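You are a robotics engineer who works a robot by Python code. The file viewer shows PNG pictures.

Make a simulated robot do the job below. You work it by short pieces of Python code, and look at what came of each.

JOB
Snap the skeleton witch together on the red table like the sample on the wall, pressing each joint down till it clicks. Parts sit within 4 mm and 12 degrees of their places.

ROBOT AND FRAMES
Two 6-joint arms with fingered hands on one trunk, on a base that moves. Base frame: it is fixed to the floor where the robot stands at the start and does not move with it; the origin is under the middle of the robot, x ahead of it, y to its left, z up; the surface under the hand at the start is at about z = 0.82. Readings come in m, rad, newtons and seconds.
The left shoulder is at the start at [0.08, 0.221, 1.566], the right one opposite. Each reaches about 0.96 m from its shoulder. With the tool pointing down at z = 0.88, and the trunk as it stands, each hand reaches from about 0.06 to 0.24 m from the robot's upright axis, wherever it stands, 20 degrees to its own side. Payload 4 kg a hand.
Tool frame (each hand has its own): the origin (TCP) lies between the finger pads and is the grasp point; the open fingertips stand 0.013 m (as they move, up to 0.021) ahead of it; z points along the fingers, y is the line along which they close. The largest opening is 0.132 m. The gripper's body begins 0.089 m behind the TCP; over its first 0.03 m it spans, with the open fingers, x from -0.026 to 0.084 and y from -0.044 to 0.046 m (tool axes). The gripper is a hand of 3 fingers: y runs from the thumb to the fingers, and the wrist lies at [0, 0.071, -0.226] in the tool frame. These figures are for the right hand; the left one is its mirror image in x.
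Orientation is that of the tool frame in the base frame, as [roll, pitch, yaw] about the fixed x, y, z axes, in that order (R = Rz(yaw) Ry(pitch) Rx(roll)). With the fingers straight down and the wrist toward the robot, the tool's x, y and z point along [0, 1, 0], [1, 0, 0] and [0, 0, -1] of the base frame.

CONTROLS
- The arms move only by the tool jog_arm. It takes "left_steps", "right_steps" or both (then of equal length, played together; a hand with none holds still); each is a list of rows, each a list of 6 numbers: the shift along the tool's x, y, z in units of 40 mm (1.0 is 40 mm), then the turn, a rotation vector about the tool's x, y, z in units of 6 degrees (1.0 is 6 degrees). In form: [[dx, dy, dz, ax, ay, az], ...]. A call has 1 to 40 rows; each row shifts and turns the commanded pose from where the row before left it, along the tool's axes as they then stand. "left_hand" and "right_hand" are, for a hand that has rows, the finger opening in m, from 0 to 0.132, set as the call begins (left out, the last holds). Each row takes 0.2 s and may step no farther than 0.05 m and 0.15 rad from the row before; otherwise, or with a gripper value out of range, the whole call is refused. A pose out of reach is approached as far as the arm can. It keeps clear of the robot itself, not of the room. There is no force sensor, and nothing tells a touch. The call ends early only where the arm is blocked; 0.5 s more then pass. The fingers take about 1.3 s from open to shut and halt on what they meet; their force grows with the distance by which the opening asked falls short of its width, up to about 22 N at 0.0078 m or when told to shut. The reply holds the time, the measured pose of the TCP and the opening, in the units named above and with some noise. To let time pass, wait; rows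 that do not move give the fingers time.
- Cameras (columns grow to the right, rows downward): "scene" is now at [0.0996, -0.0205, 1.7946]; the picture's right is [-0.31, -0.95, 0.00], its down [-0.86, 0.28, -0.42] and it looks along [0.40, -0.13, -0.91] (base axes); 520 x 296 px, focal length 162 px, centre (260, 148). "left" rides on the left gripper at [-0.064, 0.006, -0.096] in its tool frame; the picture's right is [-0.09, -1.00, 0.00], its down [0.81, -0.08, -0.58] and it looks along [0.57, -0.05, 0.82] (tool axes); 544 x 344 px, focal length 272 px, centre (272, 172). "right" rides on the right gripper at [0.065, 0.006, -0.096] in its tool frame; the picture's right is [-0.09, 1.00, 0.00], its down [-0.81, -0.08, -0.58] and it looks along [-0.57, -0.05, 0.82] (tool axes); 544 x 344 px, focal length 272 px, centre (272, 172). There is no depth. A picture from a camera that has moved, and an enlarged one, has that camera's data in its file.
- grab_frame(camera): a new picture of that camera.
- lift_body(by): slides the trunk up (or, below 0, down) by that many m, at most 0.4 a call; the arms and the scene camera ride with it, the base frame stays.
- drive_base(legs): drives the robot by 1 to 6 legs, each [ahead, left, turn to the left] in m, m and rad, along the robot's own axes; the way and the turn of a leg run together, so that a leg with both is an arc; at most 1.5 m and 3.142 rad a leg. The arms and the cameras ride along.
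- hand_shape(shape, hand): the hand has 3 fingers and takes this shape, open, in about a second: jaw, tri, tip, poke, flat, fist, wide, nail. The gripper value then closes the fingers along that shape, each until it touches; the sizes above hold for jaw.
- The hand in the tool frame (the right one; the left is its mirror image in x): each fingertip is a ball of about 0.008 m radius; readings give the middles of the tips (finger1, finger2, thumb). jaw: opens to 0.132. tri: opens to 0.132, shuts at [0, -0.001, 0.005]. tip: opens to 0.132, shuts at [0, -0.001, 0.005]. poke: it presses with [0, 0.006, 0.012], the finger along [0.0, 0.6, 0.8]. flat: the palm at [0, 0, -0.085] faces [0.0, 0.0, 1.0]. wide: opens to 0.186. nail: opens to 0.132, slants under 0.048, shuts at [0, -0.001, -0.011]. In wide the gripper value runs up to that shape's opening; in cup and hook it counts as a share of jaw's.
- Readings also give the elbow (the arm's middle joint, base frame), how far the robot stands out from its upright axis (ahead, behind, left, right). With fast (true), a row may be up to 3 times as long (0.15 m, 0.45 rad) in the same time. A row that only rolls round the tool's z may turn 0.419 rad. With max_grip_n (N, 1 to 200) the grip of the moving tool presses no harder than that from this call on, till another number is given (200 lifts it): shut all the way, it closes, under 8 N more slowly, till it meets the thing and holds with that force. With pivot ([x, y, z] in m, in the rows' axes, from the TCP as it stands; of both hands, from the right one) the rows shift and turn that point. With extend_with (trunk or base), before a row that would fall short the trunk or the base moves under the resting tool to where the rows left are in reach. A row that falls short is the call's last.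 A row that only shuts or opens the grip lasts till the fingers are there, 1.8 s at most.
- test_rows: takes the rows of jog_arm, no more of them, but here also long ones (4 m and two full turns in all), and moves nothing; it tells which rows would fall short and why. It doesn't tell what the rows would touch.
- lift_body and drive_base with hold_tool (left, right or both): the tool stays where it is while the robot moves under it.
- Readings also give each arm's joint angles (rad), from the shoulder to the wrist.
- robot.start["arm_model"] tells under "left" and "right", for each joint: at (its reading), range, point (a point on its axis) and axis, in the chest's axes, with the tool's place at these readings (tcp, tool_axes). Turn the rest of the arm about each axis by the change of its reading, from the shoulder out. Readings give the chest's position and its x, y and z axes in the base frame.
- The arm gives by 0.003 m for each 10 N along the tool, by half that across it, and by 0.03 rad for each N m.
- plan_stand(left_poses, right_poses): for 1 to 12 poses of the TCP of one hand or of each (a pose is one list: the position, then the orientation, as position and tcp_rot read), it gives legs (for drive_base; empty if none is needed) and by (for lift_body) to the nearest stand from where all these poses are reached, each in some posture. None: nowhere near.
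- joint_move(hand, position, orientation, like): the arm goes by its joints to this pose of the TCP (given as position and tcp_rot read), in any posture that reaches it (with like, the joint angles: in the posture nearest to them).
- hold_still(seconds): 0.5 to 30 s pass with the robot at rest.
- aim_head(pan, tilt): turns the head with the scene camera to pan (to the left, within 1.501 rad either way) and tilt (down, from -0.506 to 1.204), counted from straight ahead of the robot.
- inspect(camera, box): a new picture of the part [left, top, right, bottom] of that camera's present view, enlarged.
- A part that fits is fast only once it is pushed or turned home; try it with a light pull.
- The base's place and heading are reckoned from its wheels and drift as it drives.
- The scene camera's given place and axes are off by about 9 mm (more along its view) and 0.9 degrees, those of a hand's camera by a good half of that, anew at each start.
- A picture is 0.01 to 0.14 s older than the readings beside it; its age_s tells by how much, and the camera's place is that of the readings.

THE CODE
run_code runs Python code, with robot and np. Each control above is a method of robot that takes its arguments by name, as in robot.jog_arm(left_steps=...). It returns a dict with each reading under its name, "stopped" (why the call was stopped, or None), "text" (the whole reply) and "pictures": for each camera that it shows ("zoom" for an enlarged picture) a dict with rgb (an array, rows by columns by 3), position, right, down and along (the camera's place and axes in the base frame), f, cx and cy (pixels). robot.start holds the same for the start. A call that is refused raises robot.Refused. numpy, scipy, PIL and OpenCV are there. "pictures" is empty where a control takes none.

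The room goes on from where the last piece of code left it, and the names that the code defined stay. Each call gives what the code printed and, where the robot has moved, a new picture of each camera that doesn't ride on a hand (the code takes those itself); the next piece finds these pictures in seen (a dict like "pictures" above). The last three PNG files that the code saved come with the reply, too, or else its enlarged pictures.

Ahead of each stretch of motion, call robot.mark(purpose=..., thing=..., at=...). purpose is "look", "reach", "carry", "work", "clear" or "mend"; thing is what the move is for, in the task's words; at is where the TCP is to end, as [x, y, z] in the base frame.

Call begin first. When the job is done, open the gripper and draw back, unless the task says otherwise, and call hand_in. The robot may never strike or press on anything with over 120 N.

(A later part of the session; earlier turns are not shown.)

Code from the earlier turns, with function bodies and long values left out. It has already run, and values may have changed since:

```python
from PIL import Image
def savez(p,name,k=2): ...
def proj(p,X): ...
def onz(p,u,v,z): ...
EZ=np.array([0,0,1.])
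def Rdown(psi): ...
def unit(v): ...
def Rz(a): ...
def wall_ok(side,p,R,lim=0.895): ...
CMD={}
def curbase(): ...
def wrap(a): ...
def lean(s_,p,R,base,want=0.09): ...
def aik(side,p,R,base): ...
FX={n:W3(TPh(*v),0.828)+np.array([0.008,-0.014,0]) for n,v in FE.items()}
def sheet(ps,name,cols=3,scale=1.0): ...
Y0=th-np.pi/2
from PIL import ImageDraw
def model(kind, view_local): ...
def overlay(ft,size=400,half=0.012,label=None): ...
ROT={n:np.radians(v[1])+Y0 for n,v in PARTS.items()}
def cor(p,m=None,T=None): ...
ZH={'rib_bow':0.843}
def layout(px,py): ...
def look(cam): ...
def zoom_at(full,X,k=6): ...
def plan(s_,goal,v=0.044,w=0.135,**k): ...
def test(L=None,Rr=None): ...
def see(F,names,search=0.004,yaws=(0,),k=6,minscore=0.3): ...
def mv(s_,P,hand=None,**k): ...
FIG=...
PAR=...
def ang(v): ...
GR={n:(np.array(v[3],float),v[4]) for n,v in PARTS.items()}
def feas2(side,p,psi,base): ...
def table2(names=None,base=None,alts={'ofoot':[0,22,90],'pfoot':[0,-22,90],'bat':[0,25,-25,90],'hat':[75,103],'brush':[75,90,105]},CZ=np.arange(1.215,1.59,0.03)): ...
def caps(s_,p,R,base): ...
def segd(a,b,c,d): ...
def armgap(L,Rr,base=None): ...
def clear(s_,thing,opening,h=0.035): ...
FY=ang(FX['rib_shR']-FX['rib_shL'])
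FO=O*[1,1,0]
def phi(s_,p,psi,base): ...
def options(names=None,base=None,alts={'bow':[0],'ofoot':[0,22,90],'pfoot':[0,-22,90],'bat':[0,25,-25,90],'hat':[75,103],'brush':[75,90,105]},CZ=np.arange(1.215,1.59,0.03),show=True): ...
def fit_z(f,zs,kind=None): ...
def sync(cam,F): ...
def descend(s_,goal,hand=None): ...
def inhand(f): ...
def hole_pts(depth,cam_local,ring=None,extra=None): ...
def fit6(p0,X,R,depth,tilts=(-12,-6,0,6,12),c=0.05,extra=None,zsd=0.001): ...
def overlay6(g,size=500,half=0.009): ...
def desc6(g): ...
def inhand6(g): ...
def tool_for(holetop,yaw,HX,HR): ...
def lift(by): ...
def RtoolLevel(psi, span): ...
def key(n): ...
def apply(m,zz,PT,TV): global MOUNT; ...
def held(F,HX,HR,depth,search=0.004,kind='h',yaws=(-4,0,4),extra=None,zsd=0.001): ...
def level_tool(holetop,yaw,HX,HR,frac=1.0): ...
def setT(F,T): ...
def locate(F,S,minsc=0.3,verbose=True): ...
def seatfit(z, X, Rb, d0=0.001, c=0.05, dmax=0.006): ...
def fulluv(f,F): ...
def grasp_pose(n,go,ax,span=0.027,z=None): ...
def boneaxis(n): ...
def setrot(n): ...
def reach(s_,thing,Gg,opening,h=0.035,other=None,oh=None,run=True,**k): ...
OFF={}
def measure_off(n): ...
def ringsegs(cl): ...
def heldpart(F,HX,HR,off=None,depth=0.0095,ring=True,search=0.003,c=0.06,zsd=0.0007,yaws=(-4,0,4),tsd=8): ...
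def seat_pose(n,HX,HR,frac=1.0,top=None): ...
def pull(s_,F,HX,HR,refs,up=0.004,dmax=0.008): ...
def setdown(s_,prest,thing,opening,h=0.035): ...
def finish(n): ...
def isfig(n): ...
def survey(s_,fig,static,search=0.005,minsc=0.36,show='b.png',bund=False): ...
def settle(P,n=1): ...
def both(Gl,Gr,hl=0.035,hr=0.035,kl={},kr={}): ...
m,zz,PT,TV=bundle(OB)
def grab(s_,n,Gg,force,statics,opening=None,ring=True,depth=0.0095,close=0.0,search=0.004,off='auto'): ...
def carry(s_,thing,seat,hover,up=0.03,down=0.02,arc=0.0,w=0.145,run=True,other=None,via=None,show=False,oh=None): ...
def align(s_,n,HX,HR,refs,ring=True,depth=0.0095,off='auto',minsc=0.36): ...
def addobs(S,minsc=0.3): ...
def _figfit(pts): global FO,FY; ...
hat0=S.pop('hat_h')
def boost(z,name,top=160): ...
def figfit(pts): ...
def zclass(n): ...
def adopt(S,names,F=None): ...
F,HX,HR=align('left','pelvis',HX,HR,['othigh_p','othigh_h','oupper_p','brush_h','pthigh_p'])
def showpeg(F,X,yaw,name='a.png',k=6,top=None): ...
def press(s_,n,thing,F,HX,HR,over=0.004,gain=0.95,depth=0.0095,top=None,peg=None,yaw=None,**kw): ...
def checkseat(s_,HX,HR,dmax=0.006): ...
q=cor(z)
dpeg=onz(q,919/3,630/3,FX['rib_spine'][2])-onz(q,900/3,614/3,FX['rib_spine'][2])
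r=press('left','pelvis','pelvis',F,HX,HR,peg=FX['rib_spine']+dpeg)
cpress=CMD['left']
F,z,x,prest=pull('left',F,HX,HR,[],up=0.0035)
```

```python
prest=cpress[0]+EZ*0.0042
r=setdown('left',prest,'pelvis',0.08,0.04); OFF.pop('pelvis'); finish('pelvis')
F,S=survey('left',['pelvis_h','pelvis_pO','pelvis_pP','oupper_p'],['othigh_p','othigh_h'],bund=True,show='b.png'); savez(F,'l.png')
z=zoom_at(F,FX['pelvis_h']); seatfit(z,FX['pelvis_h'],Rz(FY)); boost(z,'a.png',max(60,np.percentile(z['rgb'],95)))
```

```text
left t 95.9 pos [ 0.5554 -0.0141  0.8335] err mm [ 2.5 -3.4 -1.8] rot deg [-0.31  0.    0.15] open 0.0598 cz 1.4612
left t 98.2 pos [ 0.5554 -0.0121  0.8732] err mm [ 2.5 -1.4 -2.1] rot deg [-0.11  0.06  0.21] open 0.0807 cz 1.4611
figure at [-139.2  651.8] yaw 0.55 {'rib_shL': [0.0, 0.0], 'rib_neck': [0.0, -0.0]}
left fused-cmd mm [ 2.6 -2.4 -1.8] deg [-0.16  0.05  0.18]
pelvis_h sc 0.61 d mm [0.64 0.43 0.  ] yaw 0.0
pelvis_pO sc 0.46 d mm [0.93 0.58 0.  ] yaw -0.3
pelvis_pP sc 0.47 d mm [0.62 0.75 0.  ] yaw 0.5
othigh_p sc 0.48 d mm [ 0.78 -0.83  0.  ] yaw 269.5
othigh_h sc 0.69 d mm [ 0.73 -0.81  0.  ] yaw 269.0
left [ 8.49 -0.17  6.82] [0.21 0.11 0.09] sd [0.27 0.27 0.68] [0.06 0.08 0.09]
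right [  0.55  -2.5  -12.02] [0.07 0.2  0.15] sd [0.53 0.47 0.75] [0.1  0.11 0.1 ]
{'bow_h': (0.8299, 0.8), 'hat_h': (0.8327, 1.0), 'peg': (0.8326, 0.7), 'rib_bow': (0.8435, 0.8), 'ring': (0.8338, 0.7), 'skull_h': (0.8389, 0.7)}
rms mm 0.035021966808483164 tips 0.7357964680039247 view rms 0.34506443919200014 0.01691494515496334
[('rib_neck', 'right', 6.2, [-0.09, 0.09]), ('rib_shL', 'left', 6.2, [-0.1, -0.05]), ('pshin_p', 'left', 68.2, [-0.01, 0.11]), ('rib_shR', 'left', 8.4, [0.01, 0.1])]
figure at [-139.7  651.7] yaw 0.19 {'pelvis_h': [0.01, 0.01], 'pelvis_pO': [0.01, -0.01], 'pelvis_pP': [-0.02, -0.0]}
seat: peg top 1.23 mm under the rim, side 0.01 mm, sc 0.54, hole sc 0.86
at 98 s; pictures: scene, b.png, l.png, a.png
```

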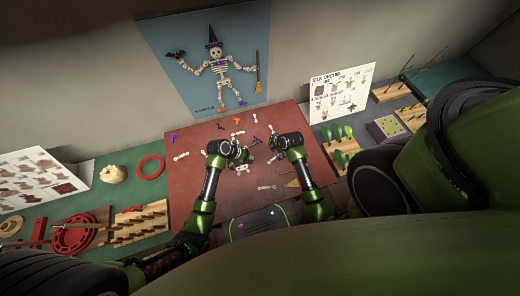

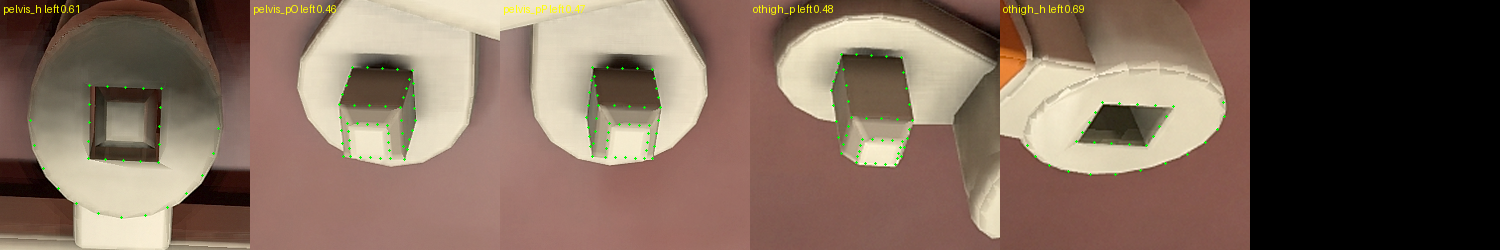

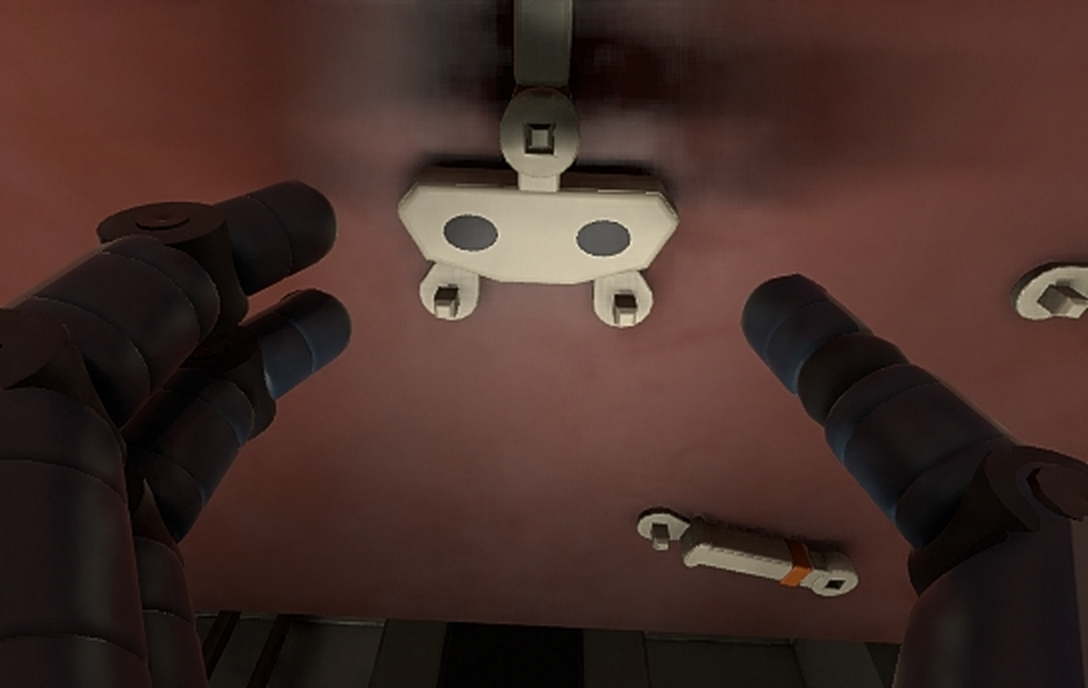

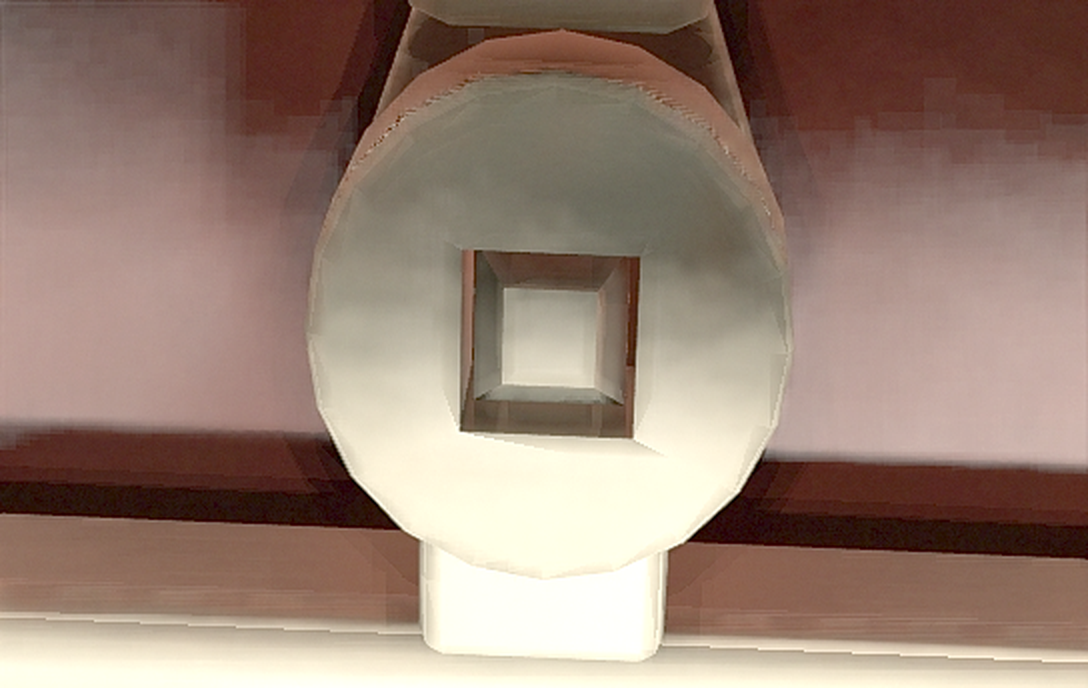

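```python
for n in ['othigh','pshin','pfore']: setrot(n)
ROT['hat']=hat0['yaw']; ROT['bat']=np.radians(-60)+Y0; ROT['ofoot']=np.radians(53.7)+Y0; ROT['pupper']=np.radians(174.9)+Y0
def margins(n,s_,ax,go=None,dpick=0,CZ=np.arange(1.33,1.591,0.02),base=None):
    base=base or curbase(); go=GR[n][0] if go is None else np.array(go,float); a=FX[n+'_h']+Rz(ROT[n])@np.r_[go,0]/1000; b=FO+Rz(FY)@np.r_[go+FIG[PAR[n]],0]/1000; a[2]=0.835; b[2]=0.845
    p1,p2=ROT[n]+np.radians(ax+dpick),FY+np.radians(ax)
    print(n,s_,round(ax),'phi %d -> %d'%(phi(s_,a,p1,base),phi(s_,b,p2,base)),'wall %.3f'%wall_ok(s_,a,Rdown(p1),0.90))
    for p,ps in((a,p1),(b,p2)): print('   ',' '.join('%5.2f'%max(-0.99,aik(s_,p,Rdown(ps),(*base[:3],cz))[1]) for cz in CZ))
print('   ',' '.join('%5.2f'%c for c in np.arange(1.33,1.591,0.02)))
margins('othigh','right',-103); margins('othigh','right',-103,dpick=-12); margins('othigh','left',-103); margins('pshin','right',-82)
margins('hat','right',103); margins('hat','right',75); margins('hat','right',283); margins('hat','left',75)
margins('pupper','right',120); margins('pupper','right',-60); margins('pupper','left',-60); margins('pfore','right',152); margins('pfore','right',-28)
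margins('oshin','left',-84,dpick=-14); margins('broom','right',270); margins('broom','right',270,dpick=-15);margins('broom','right',90); margins('brush','right',270,dpick=-10)
margins('pfoot','left',180); margins('pfoot','left',0); margins('ofoot','left',270); margins('ofoot','left',0);margins('ofoot','right',0);margins('ofoot','right',180)
```

```text
othigh len 77.99 (fig 80.81) rot -91.64
pshin len 67.73 (fig 68.24) rot 85.19
pfore len 54.80 (fig 54.80) rot 117.69
     1.33  1.35  1.37  1.39  1.41  1.43  1.45  1.47  1.49  1.51  1.53  1.55  1.57  1.59
othigh right -103 phi -45 -> 35 wall 0.382
    -0.48 -0.43 -0.37 -0.32 -0.27 -0.22 -0.17 -0.12 -0.06 -0.01  0.04  0.09  0.15  0.20
    -0.53 -0.48 -0.43 -0.38 -0.33 -0.28 -0.23 -0.17 -0.12 -0.06 -0.00  0.06  0.13  0.20
othigh right -103 phi -57 -> 35 wall 0.387
    -0.38 -0.33 -0.28 -0.23 -0.18 -0.13 -0.08 -0.03  0.02  0.06  0.12  0.17  0.22  0.27
    -0.53 -0.48 -0.43 -0.38 -0.33 -0.28 -0.23 -0.17 -0.12 -0.06 -0.00  0.06  0.13  0.20
othigh left -103 phi 48 -> 114 wall 0.382
    -0.39 -0.35 -0.30 -0.25 -0.21 -0.16 -0.11 -0.05  0.00  0.06  0.12  0.18  0.24  0.32
     0.23  0.27  0.32  0.37  0.41  0.46  0.50  0.55  0.59  0.64  0.68  0.73  0.77  0.82
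pshin right -82 phi 164 -> 61 wall 0.102
     0.17  0.18  0.19  0.20  0.22  0.24  0.26  0.28  0.30  0.34  0.36  0.22  0.08 -0.08
    -0.36 -0.31 -0.26 -0.21 -0.17 -0.12 -0.07 -0.02  0.03  0.07  0.12  0.17  0.23  0.28
hat right 103 phi 33 -> -98 wall 0.131
    -0.42 -0.38 -0.33 -0.27 -0.22 -0.17 -0.11 -0.05  0.02  0.09  0.18  0.09 -0.06 -0.20
     0.27  0.31  0.35  0.40  0.45  0.50  0.39  0.28  0.16  0.04 -0.10 -0.22 -0.35 -0.49
hat right 75 phi 5 -> -126 wall 0.113
    -0.54 -0.48 -0.43 -0.37 -0.31 -0.25 -0.18 -0.12 -0.04  0.04  0.14  0.01 -0.13 -0.27
     0.53  0.57  0.62  0.66  0.71  0.76  0.66  0.54  0.42  0.30  0.17  0.04 -0.11 -0.25
hat right 283 phi -146 -> 81 wall 0.173
     0.49  0.51  0.54  0.56  0.59  0.62  0.65  0.68  0.71  0.75  0.79  0.84  0.73  0.58
     0.12  0.17  0.21  0.26  0.31  0.33  0.22  0.11 -0.00 -0.13 -0.25 -0.38 -0.50 -0.63
hat left 75 phi 55 -> -80 wall 0.113
    -0.08 -0.03  0.02  0.08  0.14  0.11 -0.00 -0.12 -0.23 -0.35 -0.47 -0.60 -0.72 -0.85
     0.13  0.17  0.22  0.27  0.32  0.25  0.15  0.04 -0.08 -0.20 -0.32 -0.45 -0.57 -0.70
pupper right 120 phi 75 -> -78 wall 0.179
     0.15  0.20  0.26  0.17  0.07 -0.04 -0.14 -0.25 -0.36 -0.48 -0.59 -0.72 -0.84 -0.97
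    -0.08 -0.04 -0.00  0.04  0.08  0.13  0.17  0.22  0.27  0.32  0.37  0.43  0.44  0.29
pupper right -60 phi -104 -> 101 wall 0.136
     0.40  0.45  0.49  0.49  0.39  0.28  0.17  0.06 -0.07 -0.19 -0.31 -0.44 -0.57 -0.70
     0.15  0.19  0.23  0.28  0.32  0.36  0.41  0.45  0.50  0.55  0.59  0.64  0.63  0.47
pupper left -60 phi -57 -> 156 wall 0.136
    -0.23 -0.19 -0.14 -0.10 -0.05 -0.00  0.05  0.10  0.16  0.23  0.30  0.18  0.04 -0.11
     0.31  0.32  0.34  0.36  0.38  0.40  0.43  0.45  0.48  0.51  0.55  0.59  0.51  0.36
pfore right 152 phi 93 -> -42 wall 0.127
     0.14  0.19  0.23  0.27  0.31  0.36  0.41  0.46  0.51  0.47  0.33  0.19  0.05 -0.10
    -0.45 -0.41 -0.36 -0.32 -0.27 -0.22 -0.17 -0.11 -0.06 -0.00  0.06  0.12  0.19  0.26
pfore right -28 phi -86 -> 137 wall 0.096
     0.09  0.13  0.17  0.21  0.25  0.30  0.35  0.40  0.45  0.41  0.28  0.14  0.00 -0.15
     0.47  0.52  0.56  0.61  0.66  0.72  0.77  0.82  0.87  0.92  0.96  1.00  1.05  1.01
oshin left -84 phi 167 -> 142 wall 0.145
     0.10  0.11  0.12  0.13  0.14  0.16  0.17  0.19  0.20  0.22  0.25  0.28  0.31  0.37
     0.19  0.24  0.29  0.34  0.40  0.46  0.52  0.58  0.64  0.71  0.75  0.77  0.79  0.81
broom right 270 phi -161 -> 85 wall 0.419
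     0.13  0.18  0.24  0.29  0.35  0.41  0.44  0.47  0.50  0.53  0.56  0.60  0.64  0.69
    -0.09 -0.04  0.00  0.04  0.09  0.13  0.18  0.22  0.27  0.31  0.36  0.41  0.46  0.51
broom right 270 phi -176 -> 85 wall 0.419
    -0.06 -0.05 -0.05 -0.04 -0.04 -0.03 -0.03 -0.02 -0.02 -0.01 -0.00  0.01  0.02  0.03
    -0.09 -0.04  0.00  0.04  0.09  0.13  0.18  0.22  0.27  0.31  0.36  0.41  0.46  0.51
broom right 90 phi 18 -> -94 wall 0.335
    -0.65 -0.59 -0.53 -0.47 -0.42 -0.36 -0.30 -0.25 -0.19 -0.13 -0.07 -0.02  0.04  0.11
     0.01  0.05  0.10  0.14  0.18  0.23  0.27  0.32  0.36  0.41  0.45  0.50  0.55  0.59
brush right 270 phi 170 -> 83 wall 0.485
     0.02  0.07  0.13  0.19  0.26  0.30  0.33  0.35  0.37  0.40  0.43  0.46  0.49  0.52
    -0.14 -0.09 -0.04  0.00  0.05  0.09  0.14  0.18  0.23  0.27  0.32  0.36  0.41  0.46
pfoot left 180 phi -93 -> 67 wall -0.009
     0.31  0.23  0.14  0.05 -0.05 -0.15 -0.25 -0.36 -0.47 -0.58 -0.70 -0.82 -0.94 -0.99
    -0.26 -0.22 -0.18 -0.13 -0.09 -0.04  0.00  0.05  0.10  0.15  0.20  0.25  0.30  0.36
pfoot left 0 phi 86 -> -112 wall -0.033
     0.23  0.15  0.06 -0.03 -0.13 -0.23 -0.33 -0.43 -0.54 -0.65 -0.77 -0.89 -0.99 -0.99
     0.21  0.26  0.30  0.35  0.39  0.44  0.48  0.50  0.50  0.50  0.50  0.50  0.50  0.50
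ofoot left 270 phi 168 -> 146 wall 0.003
     0.13  0.14  0.16  0.18  0.12  0.02 -0.09 -0.20 -0.32 -0.43 -0.55 -0.67 -0.80 -0.93
     0.11  0.16  0.21  0.27  0.33  0.38  0.45  0.51  0.57  0.62  0.63  0.65  0.68  0.70
ofoot left 0 phi -101 -> -123 wall 0.016
    -0.07 -0.15 -0.23 -0.32 -0.41 -0.50 -0.60 -0.70 -0.81 -0.92 -0.99 -0.99 -0.99 -0.99
     0.15  0.20  0.25  0.31  0.36  0.42  0.48  0.54  0.59  0.59  0.59  0.59  0.59  0.59
ofoot right 0 phi -140 -> 117 wall -0.013
     0.69  0.63  0.54  0.44  0.34  0.24  0.13  0.02 -0.11 -0.23 -0.35 -0.48 -0.60 -0.74
     0.25  0.30  0.35  0.39  0.44  0.49  0.52  0.52  0.52  0.52  0.52  0.52  0.52  0.52
ofoot right 180 phi 39 -> -62 wall -0.039
    -0.30 -0.37 -0.45 -0.54 -0.62 -0.71 -0.81 -0.91 -0.99 -0.99 -0.99 -0.99 -0.99 -0.99
    -0.34 -0.29 -0.25 -0.20 -0.15 -0.11 -0.06 -0.01  0.04  0.09  0.14  0.19  0.24  0.29
at 98 s; pictures: none, as the robot has not moved
```

```python
def sight(s_,n,extra,search=0.005,yaws=(-4,0,4),show='b.png',pegs=None):
    F=look(s_); own=[n+'_h']+([n+'_p'] if n+'_p' in FX else []); S=see(F,own,search=search,yaws=yaws); S.update(see(F,extra,search=0.004))
    if show: sheet([overlay(f,250) for f in S.values()],show,6)
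    ok={k:f for k,f in S.items() if f['score']>(0.3 if k in own else 0.38)}; addobs(ok,0.3)
    known={k:f for k,f in ok.items() if key(k) in PT or isfig(k)}
    if known: locate(F,known)
    adopt(ok,[k for k in own if k in ok],F); CMD[s_]=F['T']
    if n+'_p' in ok:
        # the squares give the figure's axes; the line from hole to peg gives the precise turn
        yw=np.mean([wrap(S[k]['yaw']-ROT[n]) for k in own])+ROT[n]; o=Rz(yw).T@(FX[n+'_p']-FX[n+'_h']); v=np.array(FIG[n+'_p'])-FIG[PAR[n]]
        print('squares yaw %.2f'%np.degrees(wrap(yw-Y0)),'offset by squares',np.round(o[:2]*1e3,2),'by sample',np.round(v,1),'angle diff %.2f'%np.degrees(wrap(ang(o)-ang(v))))
        ROT[n]=yw; measure_off(n); FIG[n+'_p']=tuple(np.array(FIG[PAR[n]])+OFF[n][:2]*1e3)
    else: ROT[n]=S[n+'_h']['yaw']
    return F,S
F,S=sight('right','pthigh',['pelvis_pP','pelvis_pO','othigh_h','othigh_p'])
u,a=boneaxis('pthigh'); Gt=grasp_pose('pthigh',u*27,a+180,z=0.8354)
robot.mark(purpose='reach',thing='purple thigh',at=Gt[0].tolist())
F,g=grab('right','pthigh',Gt,14,['pelvis_pP','pelvis_pO','othigh_h','othigh_p'],opening=0.024)
```

```text
right fused-cmd mm [ 0.4 -1.  -0.1] deg [-0.27 -0.    0.11]
pthigh_h sc 0.64 d mm [-0.11 -0.69  0.  ] yaw 265.9
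pthigh_p sc 0.44 d mm [-0.12 -0.77  0.  ] yaw 265.7
pelvis_pP sc 0.52 d mm [-0.39 -0.88  0.  ] yaw -0.1
pelvis_pO sc 0.36 d mm [-0.63 -1.15  0.  ] yaw 5.1
othigh_h sc 0.07 d mm [-4.22  4.73  0.  ] yaw 289.0
othigh_p sc 0.43 d mm [-0.07 -0.92  0.  ] yaw 267.4
locate: corr mm [0.15 0.63 0.18] mrad [-0.02 -0.01 -0.44] res {'pthigh_h': np.float64(0.2), 'pthigh_p': np.float64(0.4), 'pelvis_pP': np.float64(1.1), 'othigh_p': np.float64(0.3)} vs cmd [ 0.53 -0.35  0.07]
squares yaw -94.22 offset by squares [ 32.05 -70.88] by sample [ 32.1 -73.3] angle diff 0.68
peg offset [ 32.05 -70.88  -1.14]
right t 99.3 pos [ 0.5033 -0.1956  0.835 ] err mm [-0.   1.9 -0.4] rot deg [ 0.19 -0.24  0.14] open 0.0229 cz 1.4612
right t 100.5 pos [ 0.5019 -0.197   0.8348] err mm [-1.4  0.5 -0.6] rot deg [ 0.19 -0.24  0.14] open 0.0089 cz 1.4611
[[0.0118, 0.0112, 0.0052], [-0.0119, 0.011, 0.005], [0.0, -0.0129, 0.0033]]
right fused-cmd mm [-1.  -0.5 -0.6] deg [ 0.18 -0.24  0.17]
pelvis_pP sc 0.47 d mm [-0.88 -1.01  0.  ] yaw -0.7
othigh_h sc 0.01 d mm [1.87 2.84 0.  ] yaw 269.8
othigh_p sc 0.07 d mm [0.29 3.27 0.  ] yaw 269.7
locate: corr mm [0.82 0.33 0.29] mrad [ 0.09 -0.01 -0.08] res {'pelvis_pP': np.float64(0.1)} vs cmd [-0.17 -0.15 -0.31]
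TCP z 0.8351
sc 1.38 top(tool) [27.5  -0.79  0.17] bottom(tool) [27.55 -1.53  9.64] lean toward tool x,y deg [-0.3  4.4] world z 0.8348 yaw 266.0
at 100 s; pictures: scene, b.png, l.png, a.png
```

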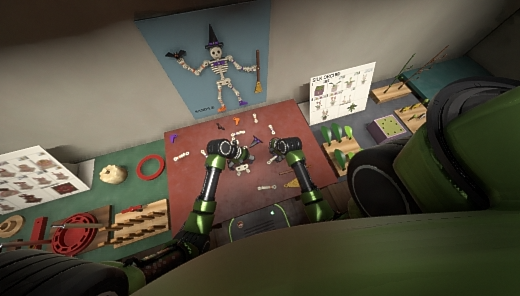

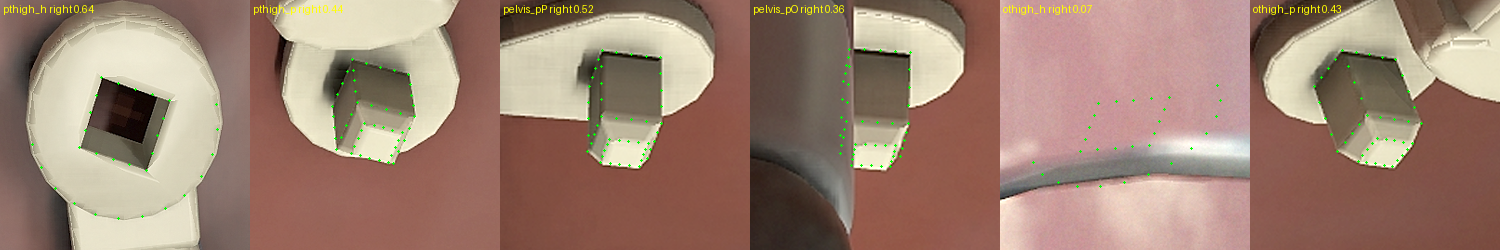

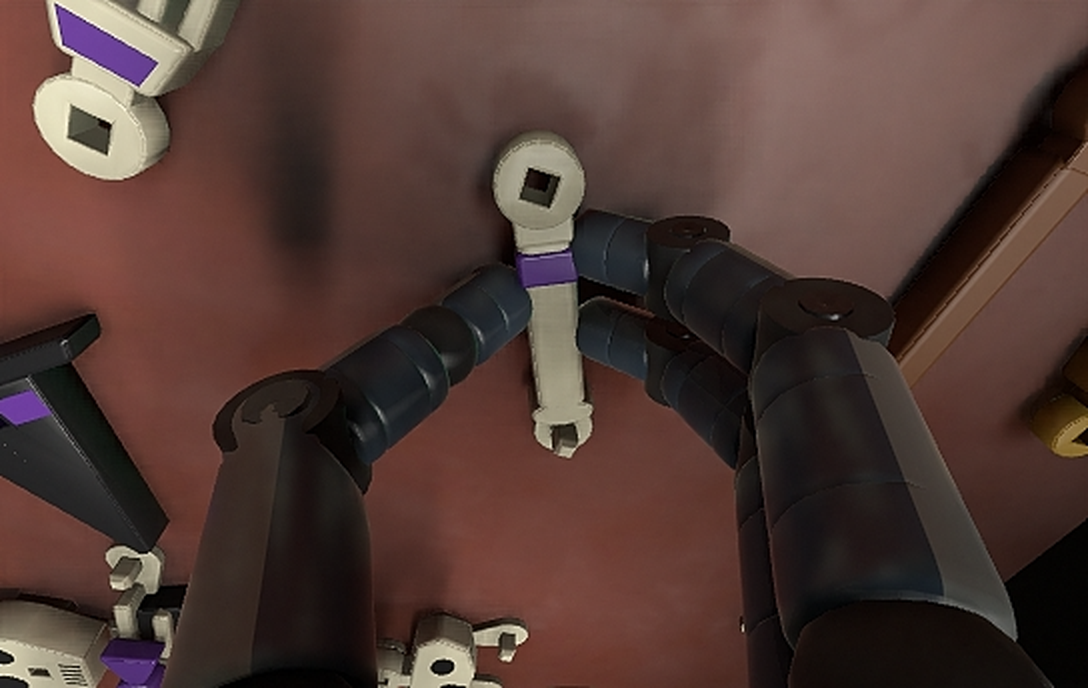

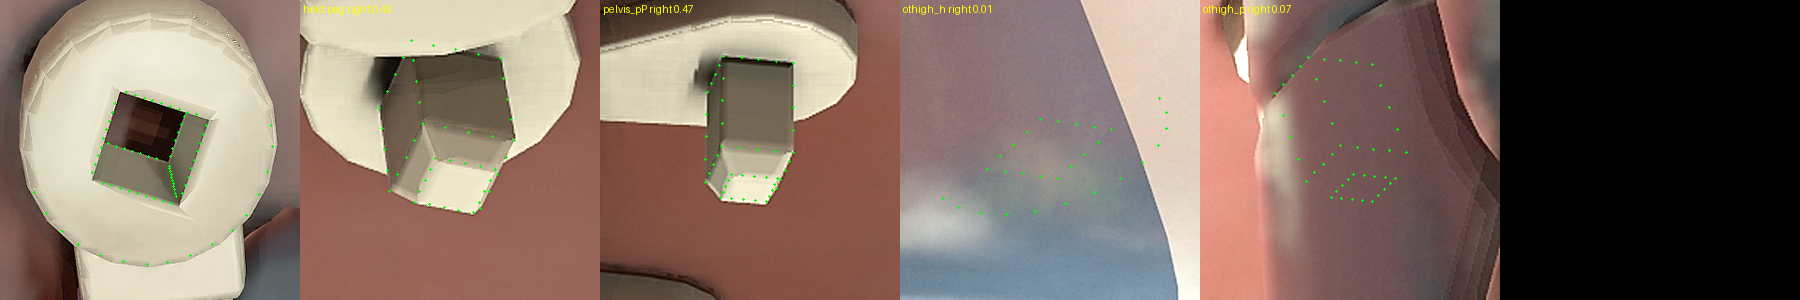

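```python
HX,HR=inhand6(g); seat=seat_pose('pthigh',HX,HR,0.8)
v=np.array(FIG['oshin_p'])-FIG['othigh_p']; ROT['oshin']=np.radians(94.4)+Y0; u,a=boneaxis('oshin'); Go=grasp_pose('oshin',u*27,a-14)
CMD['left']=look('left')['T']
def hoverpath(s_,G_,h=0.04,**k):
    ph=G_[0]+EZ*h; return settle(plan(s_,(ph,lean(s_,ph,G_[1],curbase(),0.04)[0]),w=0.145,**k))
Pl=hoverpath('left',Go,arc=0.01)
r=carry('right','purple thigh',seat,(seat[0]+EZ*0.015,seat[1]),up=0.02,down=0.02,other=Pl,oh=0.03,show=True)
F,HX,HR=align('right','pthigh',HX,HR,['pelvis_pO','othigh_p','othigh_h','brush_h'])
z=showpeg(F,FX['pelvis_pP'],FY,'b.png')
```

```text
left fused-cmd mm [ 2.7 -2.5 -2. ] deg [-0.15  0.06  0.18]
left rows 13 min margin 0.13 max dq 0.10 zmin 0.874 wall 0.134 qend [ 0.19  0.15  0.    1.55  0.16 -1.06  2.87]
right rows 14 min margin 0.31 max dq 0.13 zmin 0.852 wall 0.299 qend [-0.38 -0.17  0.    1.84  0.64 -1.68  1.59]
rows 18 gap 0.085 max tilt 4
[[56, 538, 839], [56, 538, 847], [53, 537, 858], [46, 534, 861], [35, 531, 864], [22, 526, 866], [8, 522, 867], [-7, 517, 868], [-22, 512, 869], [-38, 507, 869], [-52, 502, 869], [-67, 498, 868], [-80, 493, 868], [-91, 490, 866], [-98, 487, 862], [-101, 486, 852], [-101, 486, 849], [-101, 486, 849]]
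left t 104.4 pos [0.8036 0.2442 0.8756] err mm [-0.9  0.   0.4] rot deg [ 0.13 -0.32  0.19] open 0.0298 cz 1.4613
right t 104.4 pos [ 0.4946 -0.0307  0.85  ] err mm [-1.2  1.3  0.9] rot deg [ 0.34  0.19 -0.1 ] open 0.0084 cz 1.4613
right fused-cmd mm [-0.8  1.2  0.8] deg [ 0.35  0.1  -0.09]
pelvis_pO sc 0.48 d mm [-0.52  0.31  0.  ] yaw 0.1
othigh_p sc 0.46 d mm [0.36 0.52 0.  ] yaw 269.0
othigh_h sc 0.71 d mm [0.43 0.72 0.  ] yaw 269.0
brush_h sc 0.05 d mm [-6.65 -6.77  0.  ] yaw 87.6
locate: corr mm [ 0.57 -0.48  0.65] mrad [ 0.05  0.16 -0.47] res {'pelvis_pO': np.float64(0.5), 'othigh_p': np.float64(0.9), 'othigh_h': np.float64(0.7)} vs cmd [-0.26  0.72  1.41]
sc 1.25 top(tool) [27.62 -0.89 -0.34] bottom(tool) [27.8  -1.56  9.13] lean toward tool x,y deg [-1.1  4. ] world z 0.8507 yaw -0.0
peg-bottom [ 0.04 -0.97 -8.53] tilt [-0.6 -1. ] yaw err -0.20
at 104 s; pictures: scene, l.png, a.png, b.png
```

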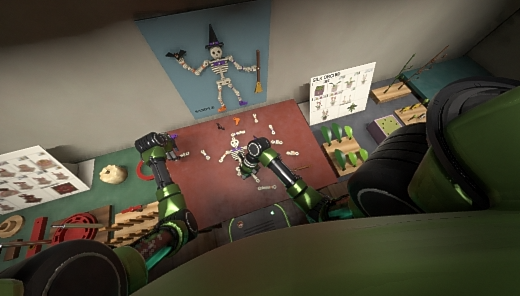

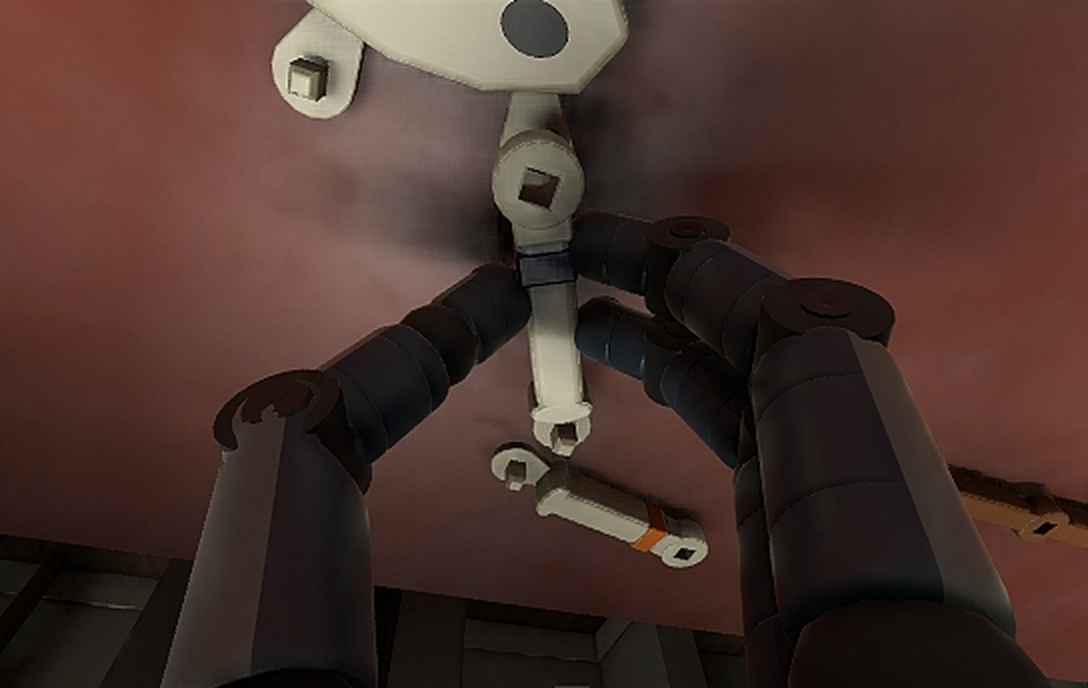

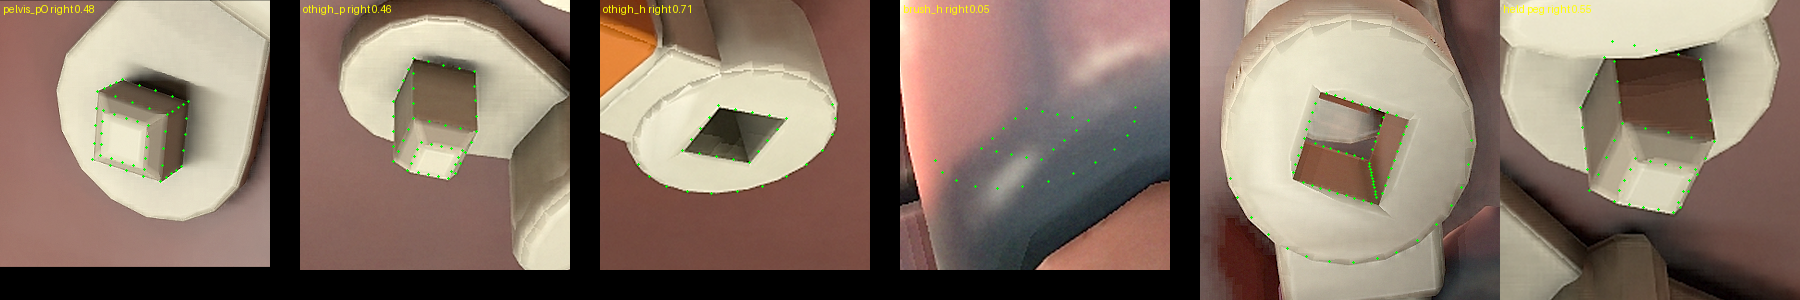

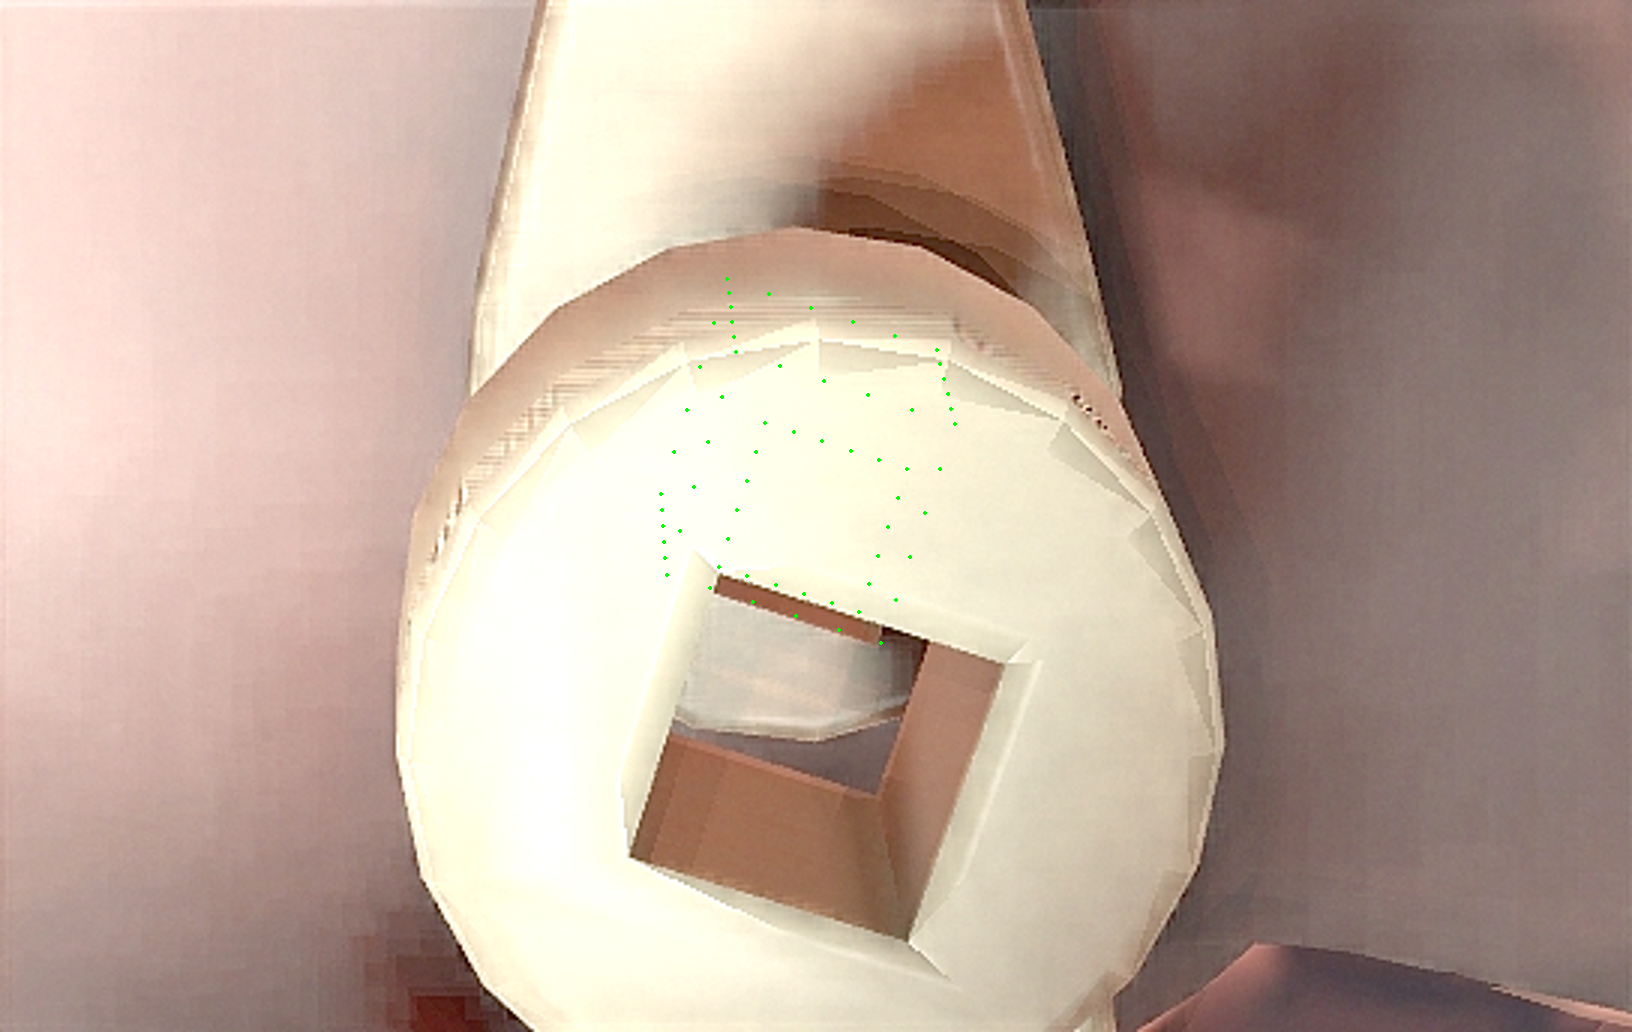

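```python
def bz(z,size=(816,516)):
    top=max(60,np.percentile(z['rgb'],95)); return dict(rgb=np.array(Image.fromarray(np.clip(235*(z['rgb']/top)**0.8,0,255).astype(np.uint8)).resize(size,Image.LANCZOS)),name=z.get('name',''),cam='')
def press_pull(s_,n,thing,F,HX,HR,over=0.0045,up=0.004,dmax=0.006,**k):
    r=press(s_,n,thing,F,HX,HR,over=over,**k); c=CMD[s_]
    F1=look(s_); p,R=F1['T']; z1=zoom_at(F1,p+R@HX); z1['name']='pressed'; seatfit(z1,p+R@HX,R@HR,dmax=dmax); h=over+up
    mv(s_,[(c[0]+EZ*x,c[1]) for x in (over*0.8,h*0.85,h,h)])
    F2=look(s_); p2,R2=F2['T']; z2=zoom_at(F2,p2+R2@HX); z2['name']='pulled'; print('rose mm %.1f'%((p2[2]-p[2])*1e3)); _,x=seatfit(z2,p2+R2@HX,R2@HR,dmax=dmax)
    up2=lambda F:dict(rgb=np.array(Image.fromarray(F['rgb']).resize((816,516),Image.LANCZOS)))
    sheet([bz(z1),bz(z2),up2(F1),up2(F2)],'a.png',2); return c[0]+EZ*(over-0.0003),c,x
prest,cpress,x=press_pull('right','pthigh','purple thigh',F,HX,HR)
```

```text
to seat mm 16.89 gap 8.53 shift [ 0.04 -0.92 -0.  ] yaw 0.0
right t 105.7 pos [ 0.4954 -0.0323  0.8342] err mm [-0.4  0.6  6.5] rot deg [ 0.46 -0.19 -0.04] open 0.0092 cz 1.4624
right fused-cmd mm [0.5 1.6 5.9] deg [ 0.5  -0.2  -0.06]
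seat: peg top 1.07 mm under the rim, side -0.05 mm, sc 0.50, hole sc 0.87
right t 106.7 pos [ 0.4936 -0.032   0.8365] err mm [-2.2  0.9  0.3] rot deg [ 0.25  0.06 -0.1 ] open 0.0089 cz 1.4611
right fused-cmd mm [-0.7  1.1 -0.1] deg [ 0.29  0.06 -0.12]
rose mm 2.6
seat: peg top 1.07 mm under the rim, side -0.06 mm, sc 0.51, hole sc 0.86
at 107 s; pictures: scene, a.png
```

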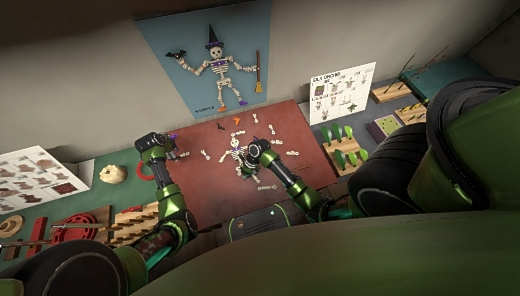

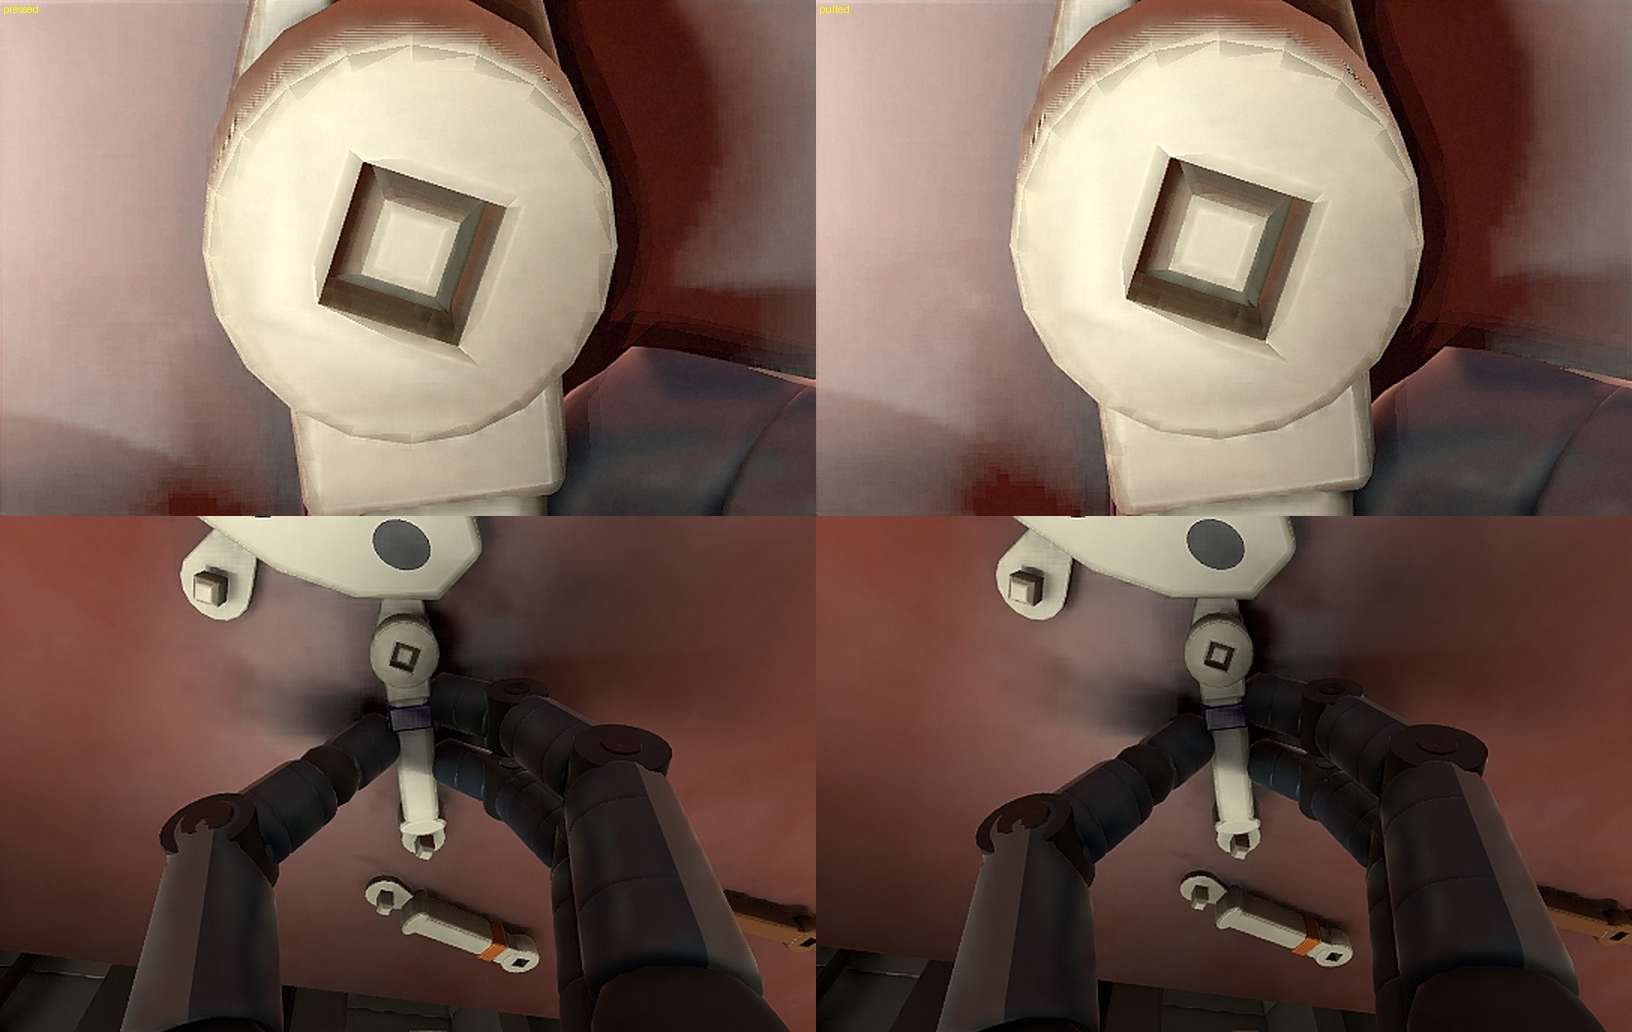

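```python
c=CMD['right']; mv('right',[((c[0]+prest)/2,c[1]),(prest,c[1])])
robot.mark(purpose='clear',thing='purple thigh',at=(prest+EZ*0.096).tolist())
mv('right',[CMD['right']],hand=0.023); r=lift(0.096); finish('pthigh')
F,S=survey('right',['pthigh_h','pthigh_p','pelvis_pO','pelvis_h'],['othigh_p','othigh_h','broom_h','brush_h'],bund=True,show='b.png'); savez(F,'l.png'); CMD['right']=F['T']
setrot('othigh'); u,a=boneaxis('othigh'); Gt=grasp_pose('othigh',u*27,a,z=0.8354)
P=reach('right','orange thigh',Gt,0.03,h=0.03,run=False); print(test(None,P)); print(aik('right',*Gt,curbase()))
```

```text
right t 107.4 pos [ 0.4958 -0.0315  0.8348] err mm [0.  1.4 2.9] rot deg [ 0.25  0.06 -0.1 ] open 0.0089 cz 1.4612
right t 108.8 pos [ 0.4962 -0.0317  0.8351] err mm [0.4 1.2 3.2] rot deg [ 0.6   0.   -0.16] open 0.0255 cz 1.4612
cz 1.4612 -> 1.5578 None
figure at [-139.7  651.7] yaw 0.19 {'rib_shL': [0.0, 0.0], 'rib_neck': [0.0, 0.0]}
right fused-cmd mm [ 0.2 -0.3 -0.2] deg [ 0.41 -0.01 -0.2 ]
pthigh_h sc 0.65 d mm [-0.22 -1.33  0.  ] yaw 0.6
pthigh_p sc 0.44 d mm [ 0.   -1.57  0.  ] yaw 0.6
pelvis_pO sc 0.40 d mm [-0.49 -1.3   0.  ] yaw 0.6
othigh_p sc 0.48 d mm [ 0.71 -0.19  0.  ] yaw 269.4
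othigh_h sc 0.76 d mm [ 0.75 -0.05  0.  ] yaw 268.8
broom_h sc 0.01 d mm [-4.03  0.92  0.  ] yaw 87.2
brush_h sc 0.72 d mm [0.86 0.07 0.  ] yaw 86.5
left [ 8.53 -0.18  6.94] [0.21 0.11 0.1 ] sd [0.26 0.26 0.66] [0.06 0.07 0.08]
right [  0.49  -2.39 -12.03] [0.07 0.19 0.17] sd [0.41 0.41 0.71] [0.08 0.09 0.09]
{'bow_h': (0.8297, 0.8), 'hat_h': (0.8327, 1.0), 'peg': (0.8325, 0.7), 'rib_bow': (0.8434, 0.7), 'ring': (0.8336, 0.7), 'skull_h': (0.8387, 0.7)}
rms mm 0.03373953596519634 tips 0.7498003213235612 view rms 0.34233634880345987 0.015719221971462076
[('rib_neck', 'right', 6.2, [-0.06, 0.09]), ('rib_shL', 'left', 6.2, [-0.1, -0.04]), ('pshin_p', 'left', 68.2, [-0.0, 0.11]), ('rib_shR', 'left', 8.4, [0.01, 0.11])]
figure at [-138.9  651.2] yaw 0.40 {'pthigh_h': [0.01, -0.04], 'pthigh_p': [0.0, 0.01], 'pelvis_pO': [-0.01, 0.03]}
othigh len 78.03 (fig 80.81) rot -91.66
right rows 8 min margin 0.08 max dq 0.14 zmin 0.865 wall 0.329 qend [-0.37 -0.32  0.    1.71  0.38 -1.93  0.65]
gap 0.233 lean 0.0 max tilt 3
True
(array([-0.36792445, -0.29398072,  0.        ,  1.60335885,  0.37349168,
       -1.84937607,  0.61799514]), np.float64(0.15775393437036112))
at 111 s; pictures: scene, b.png, l.png
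```

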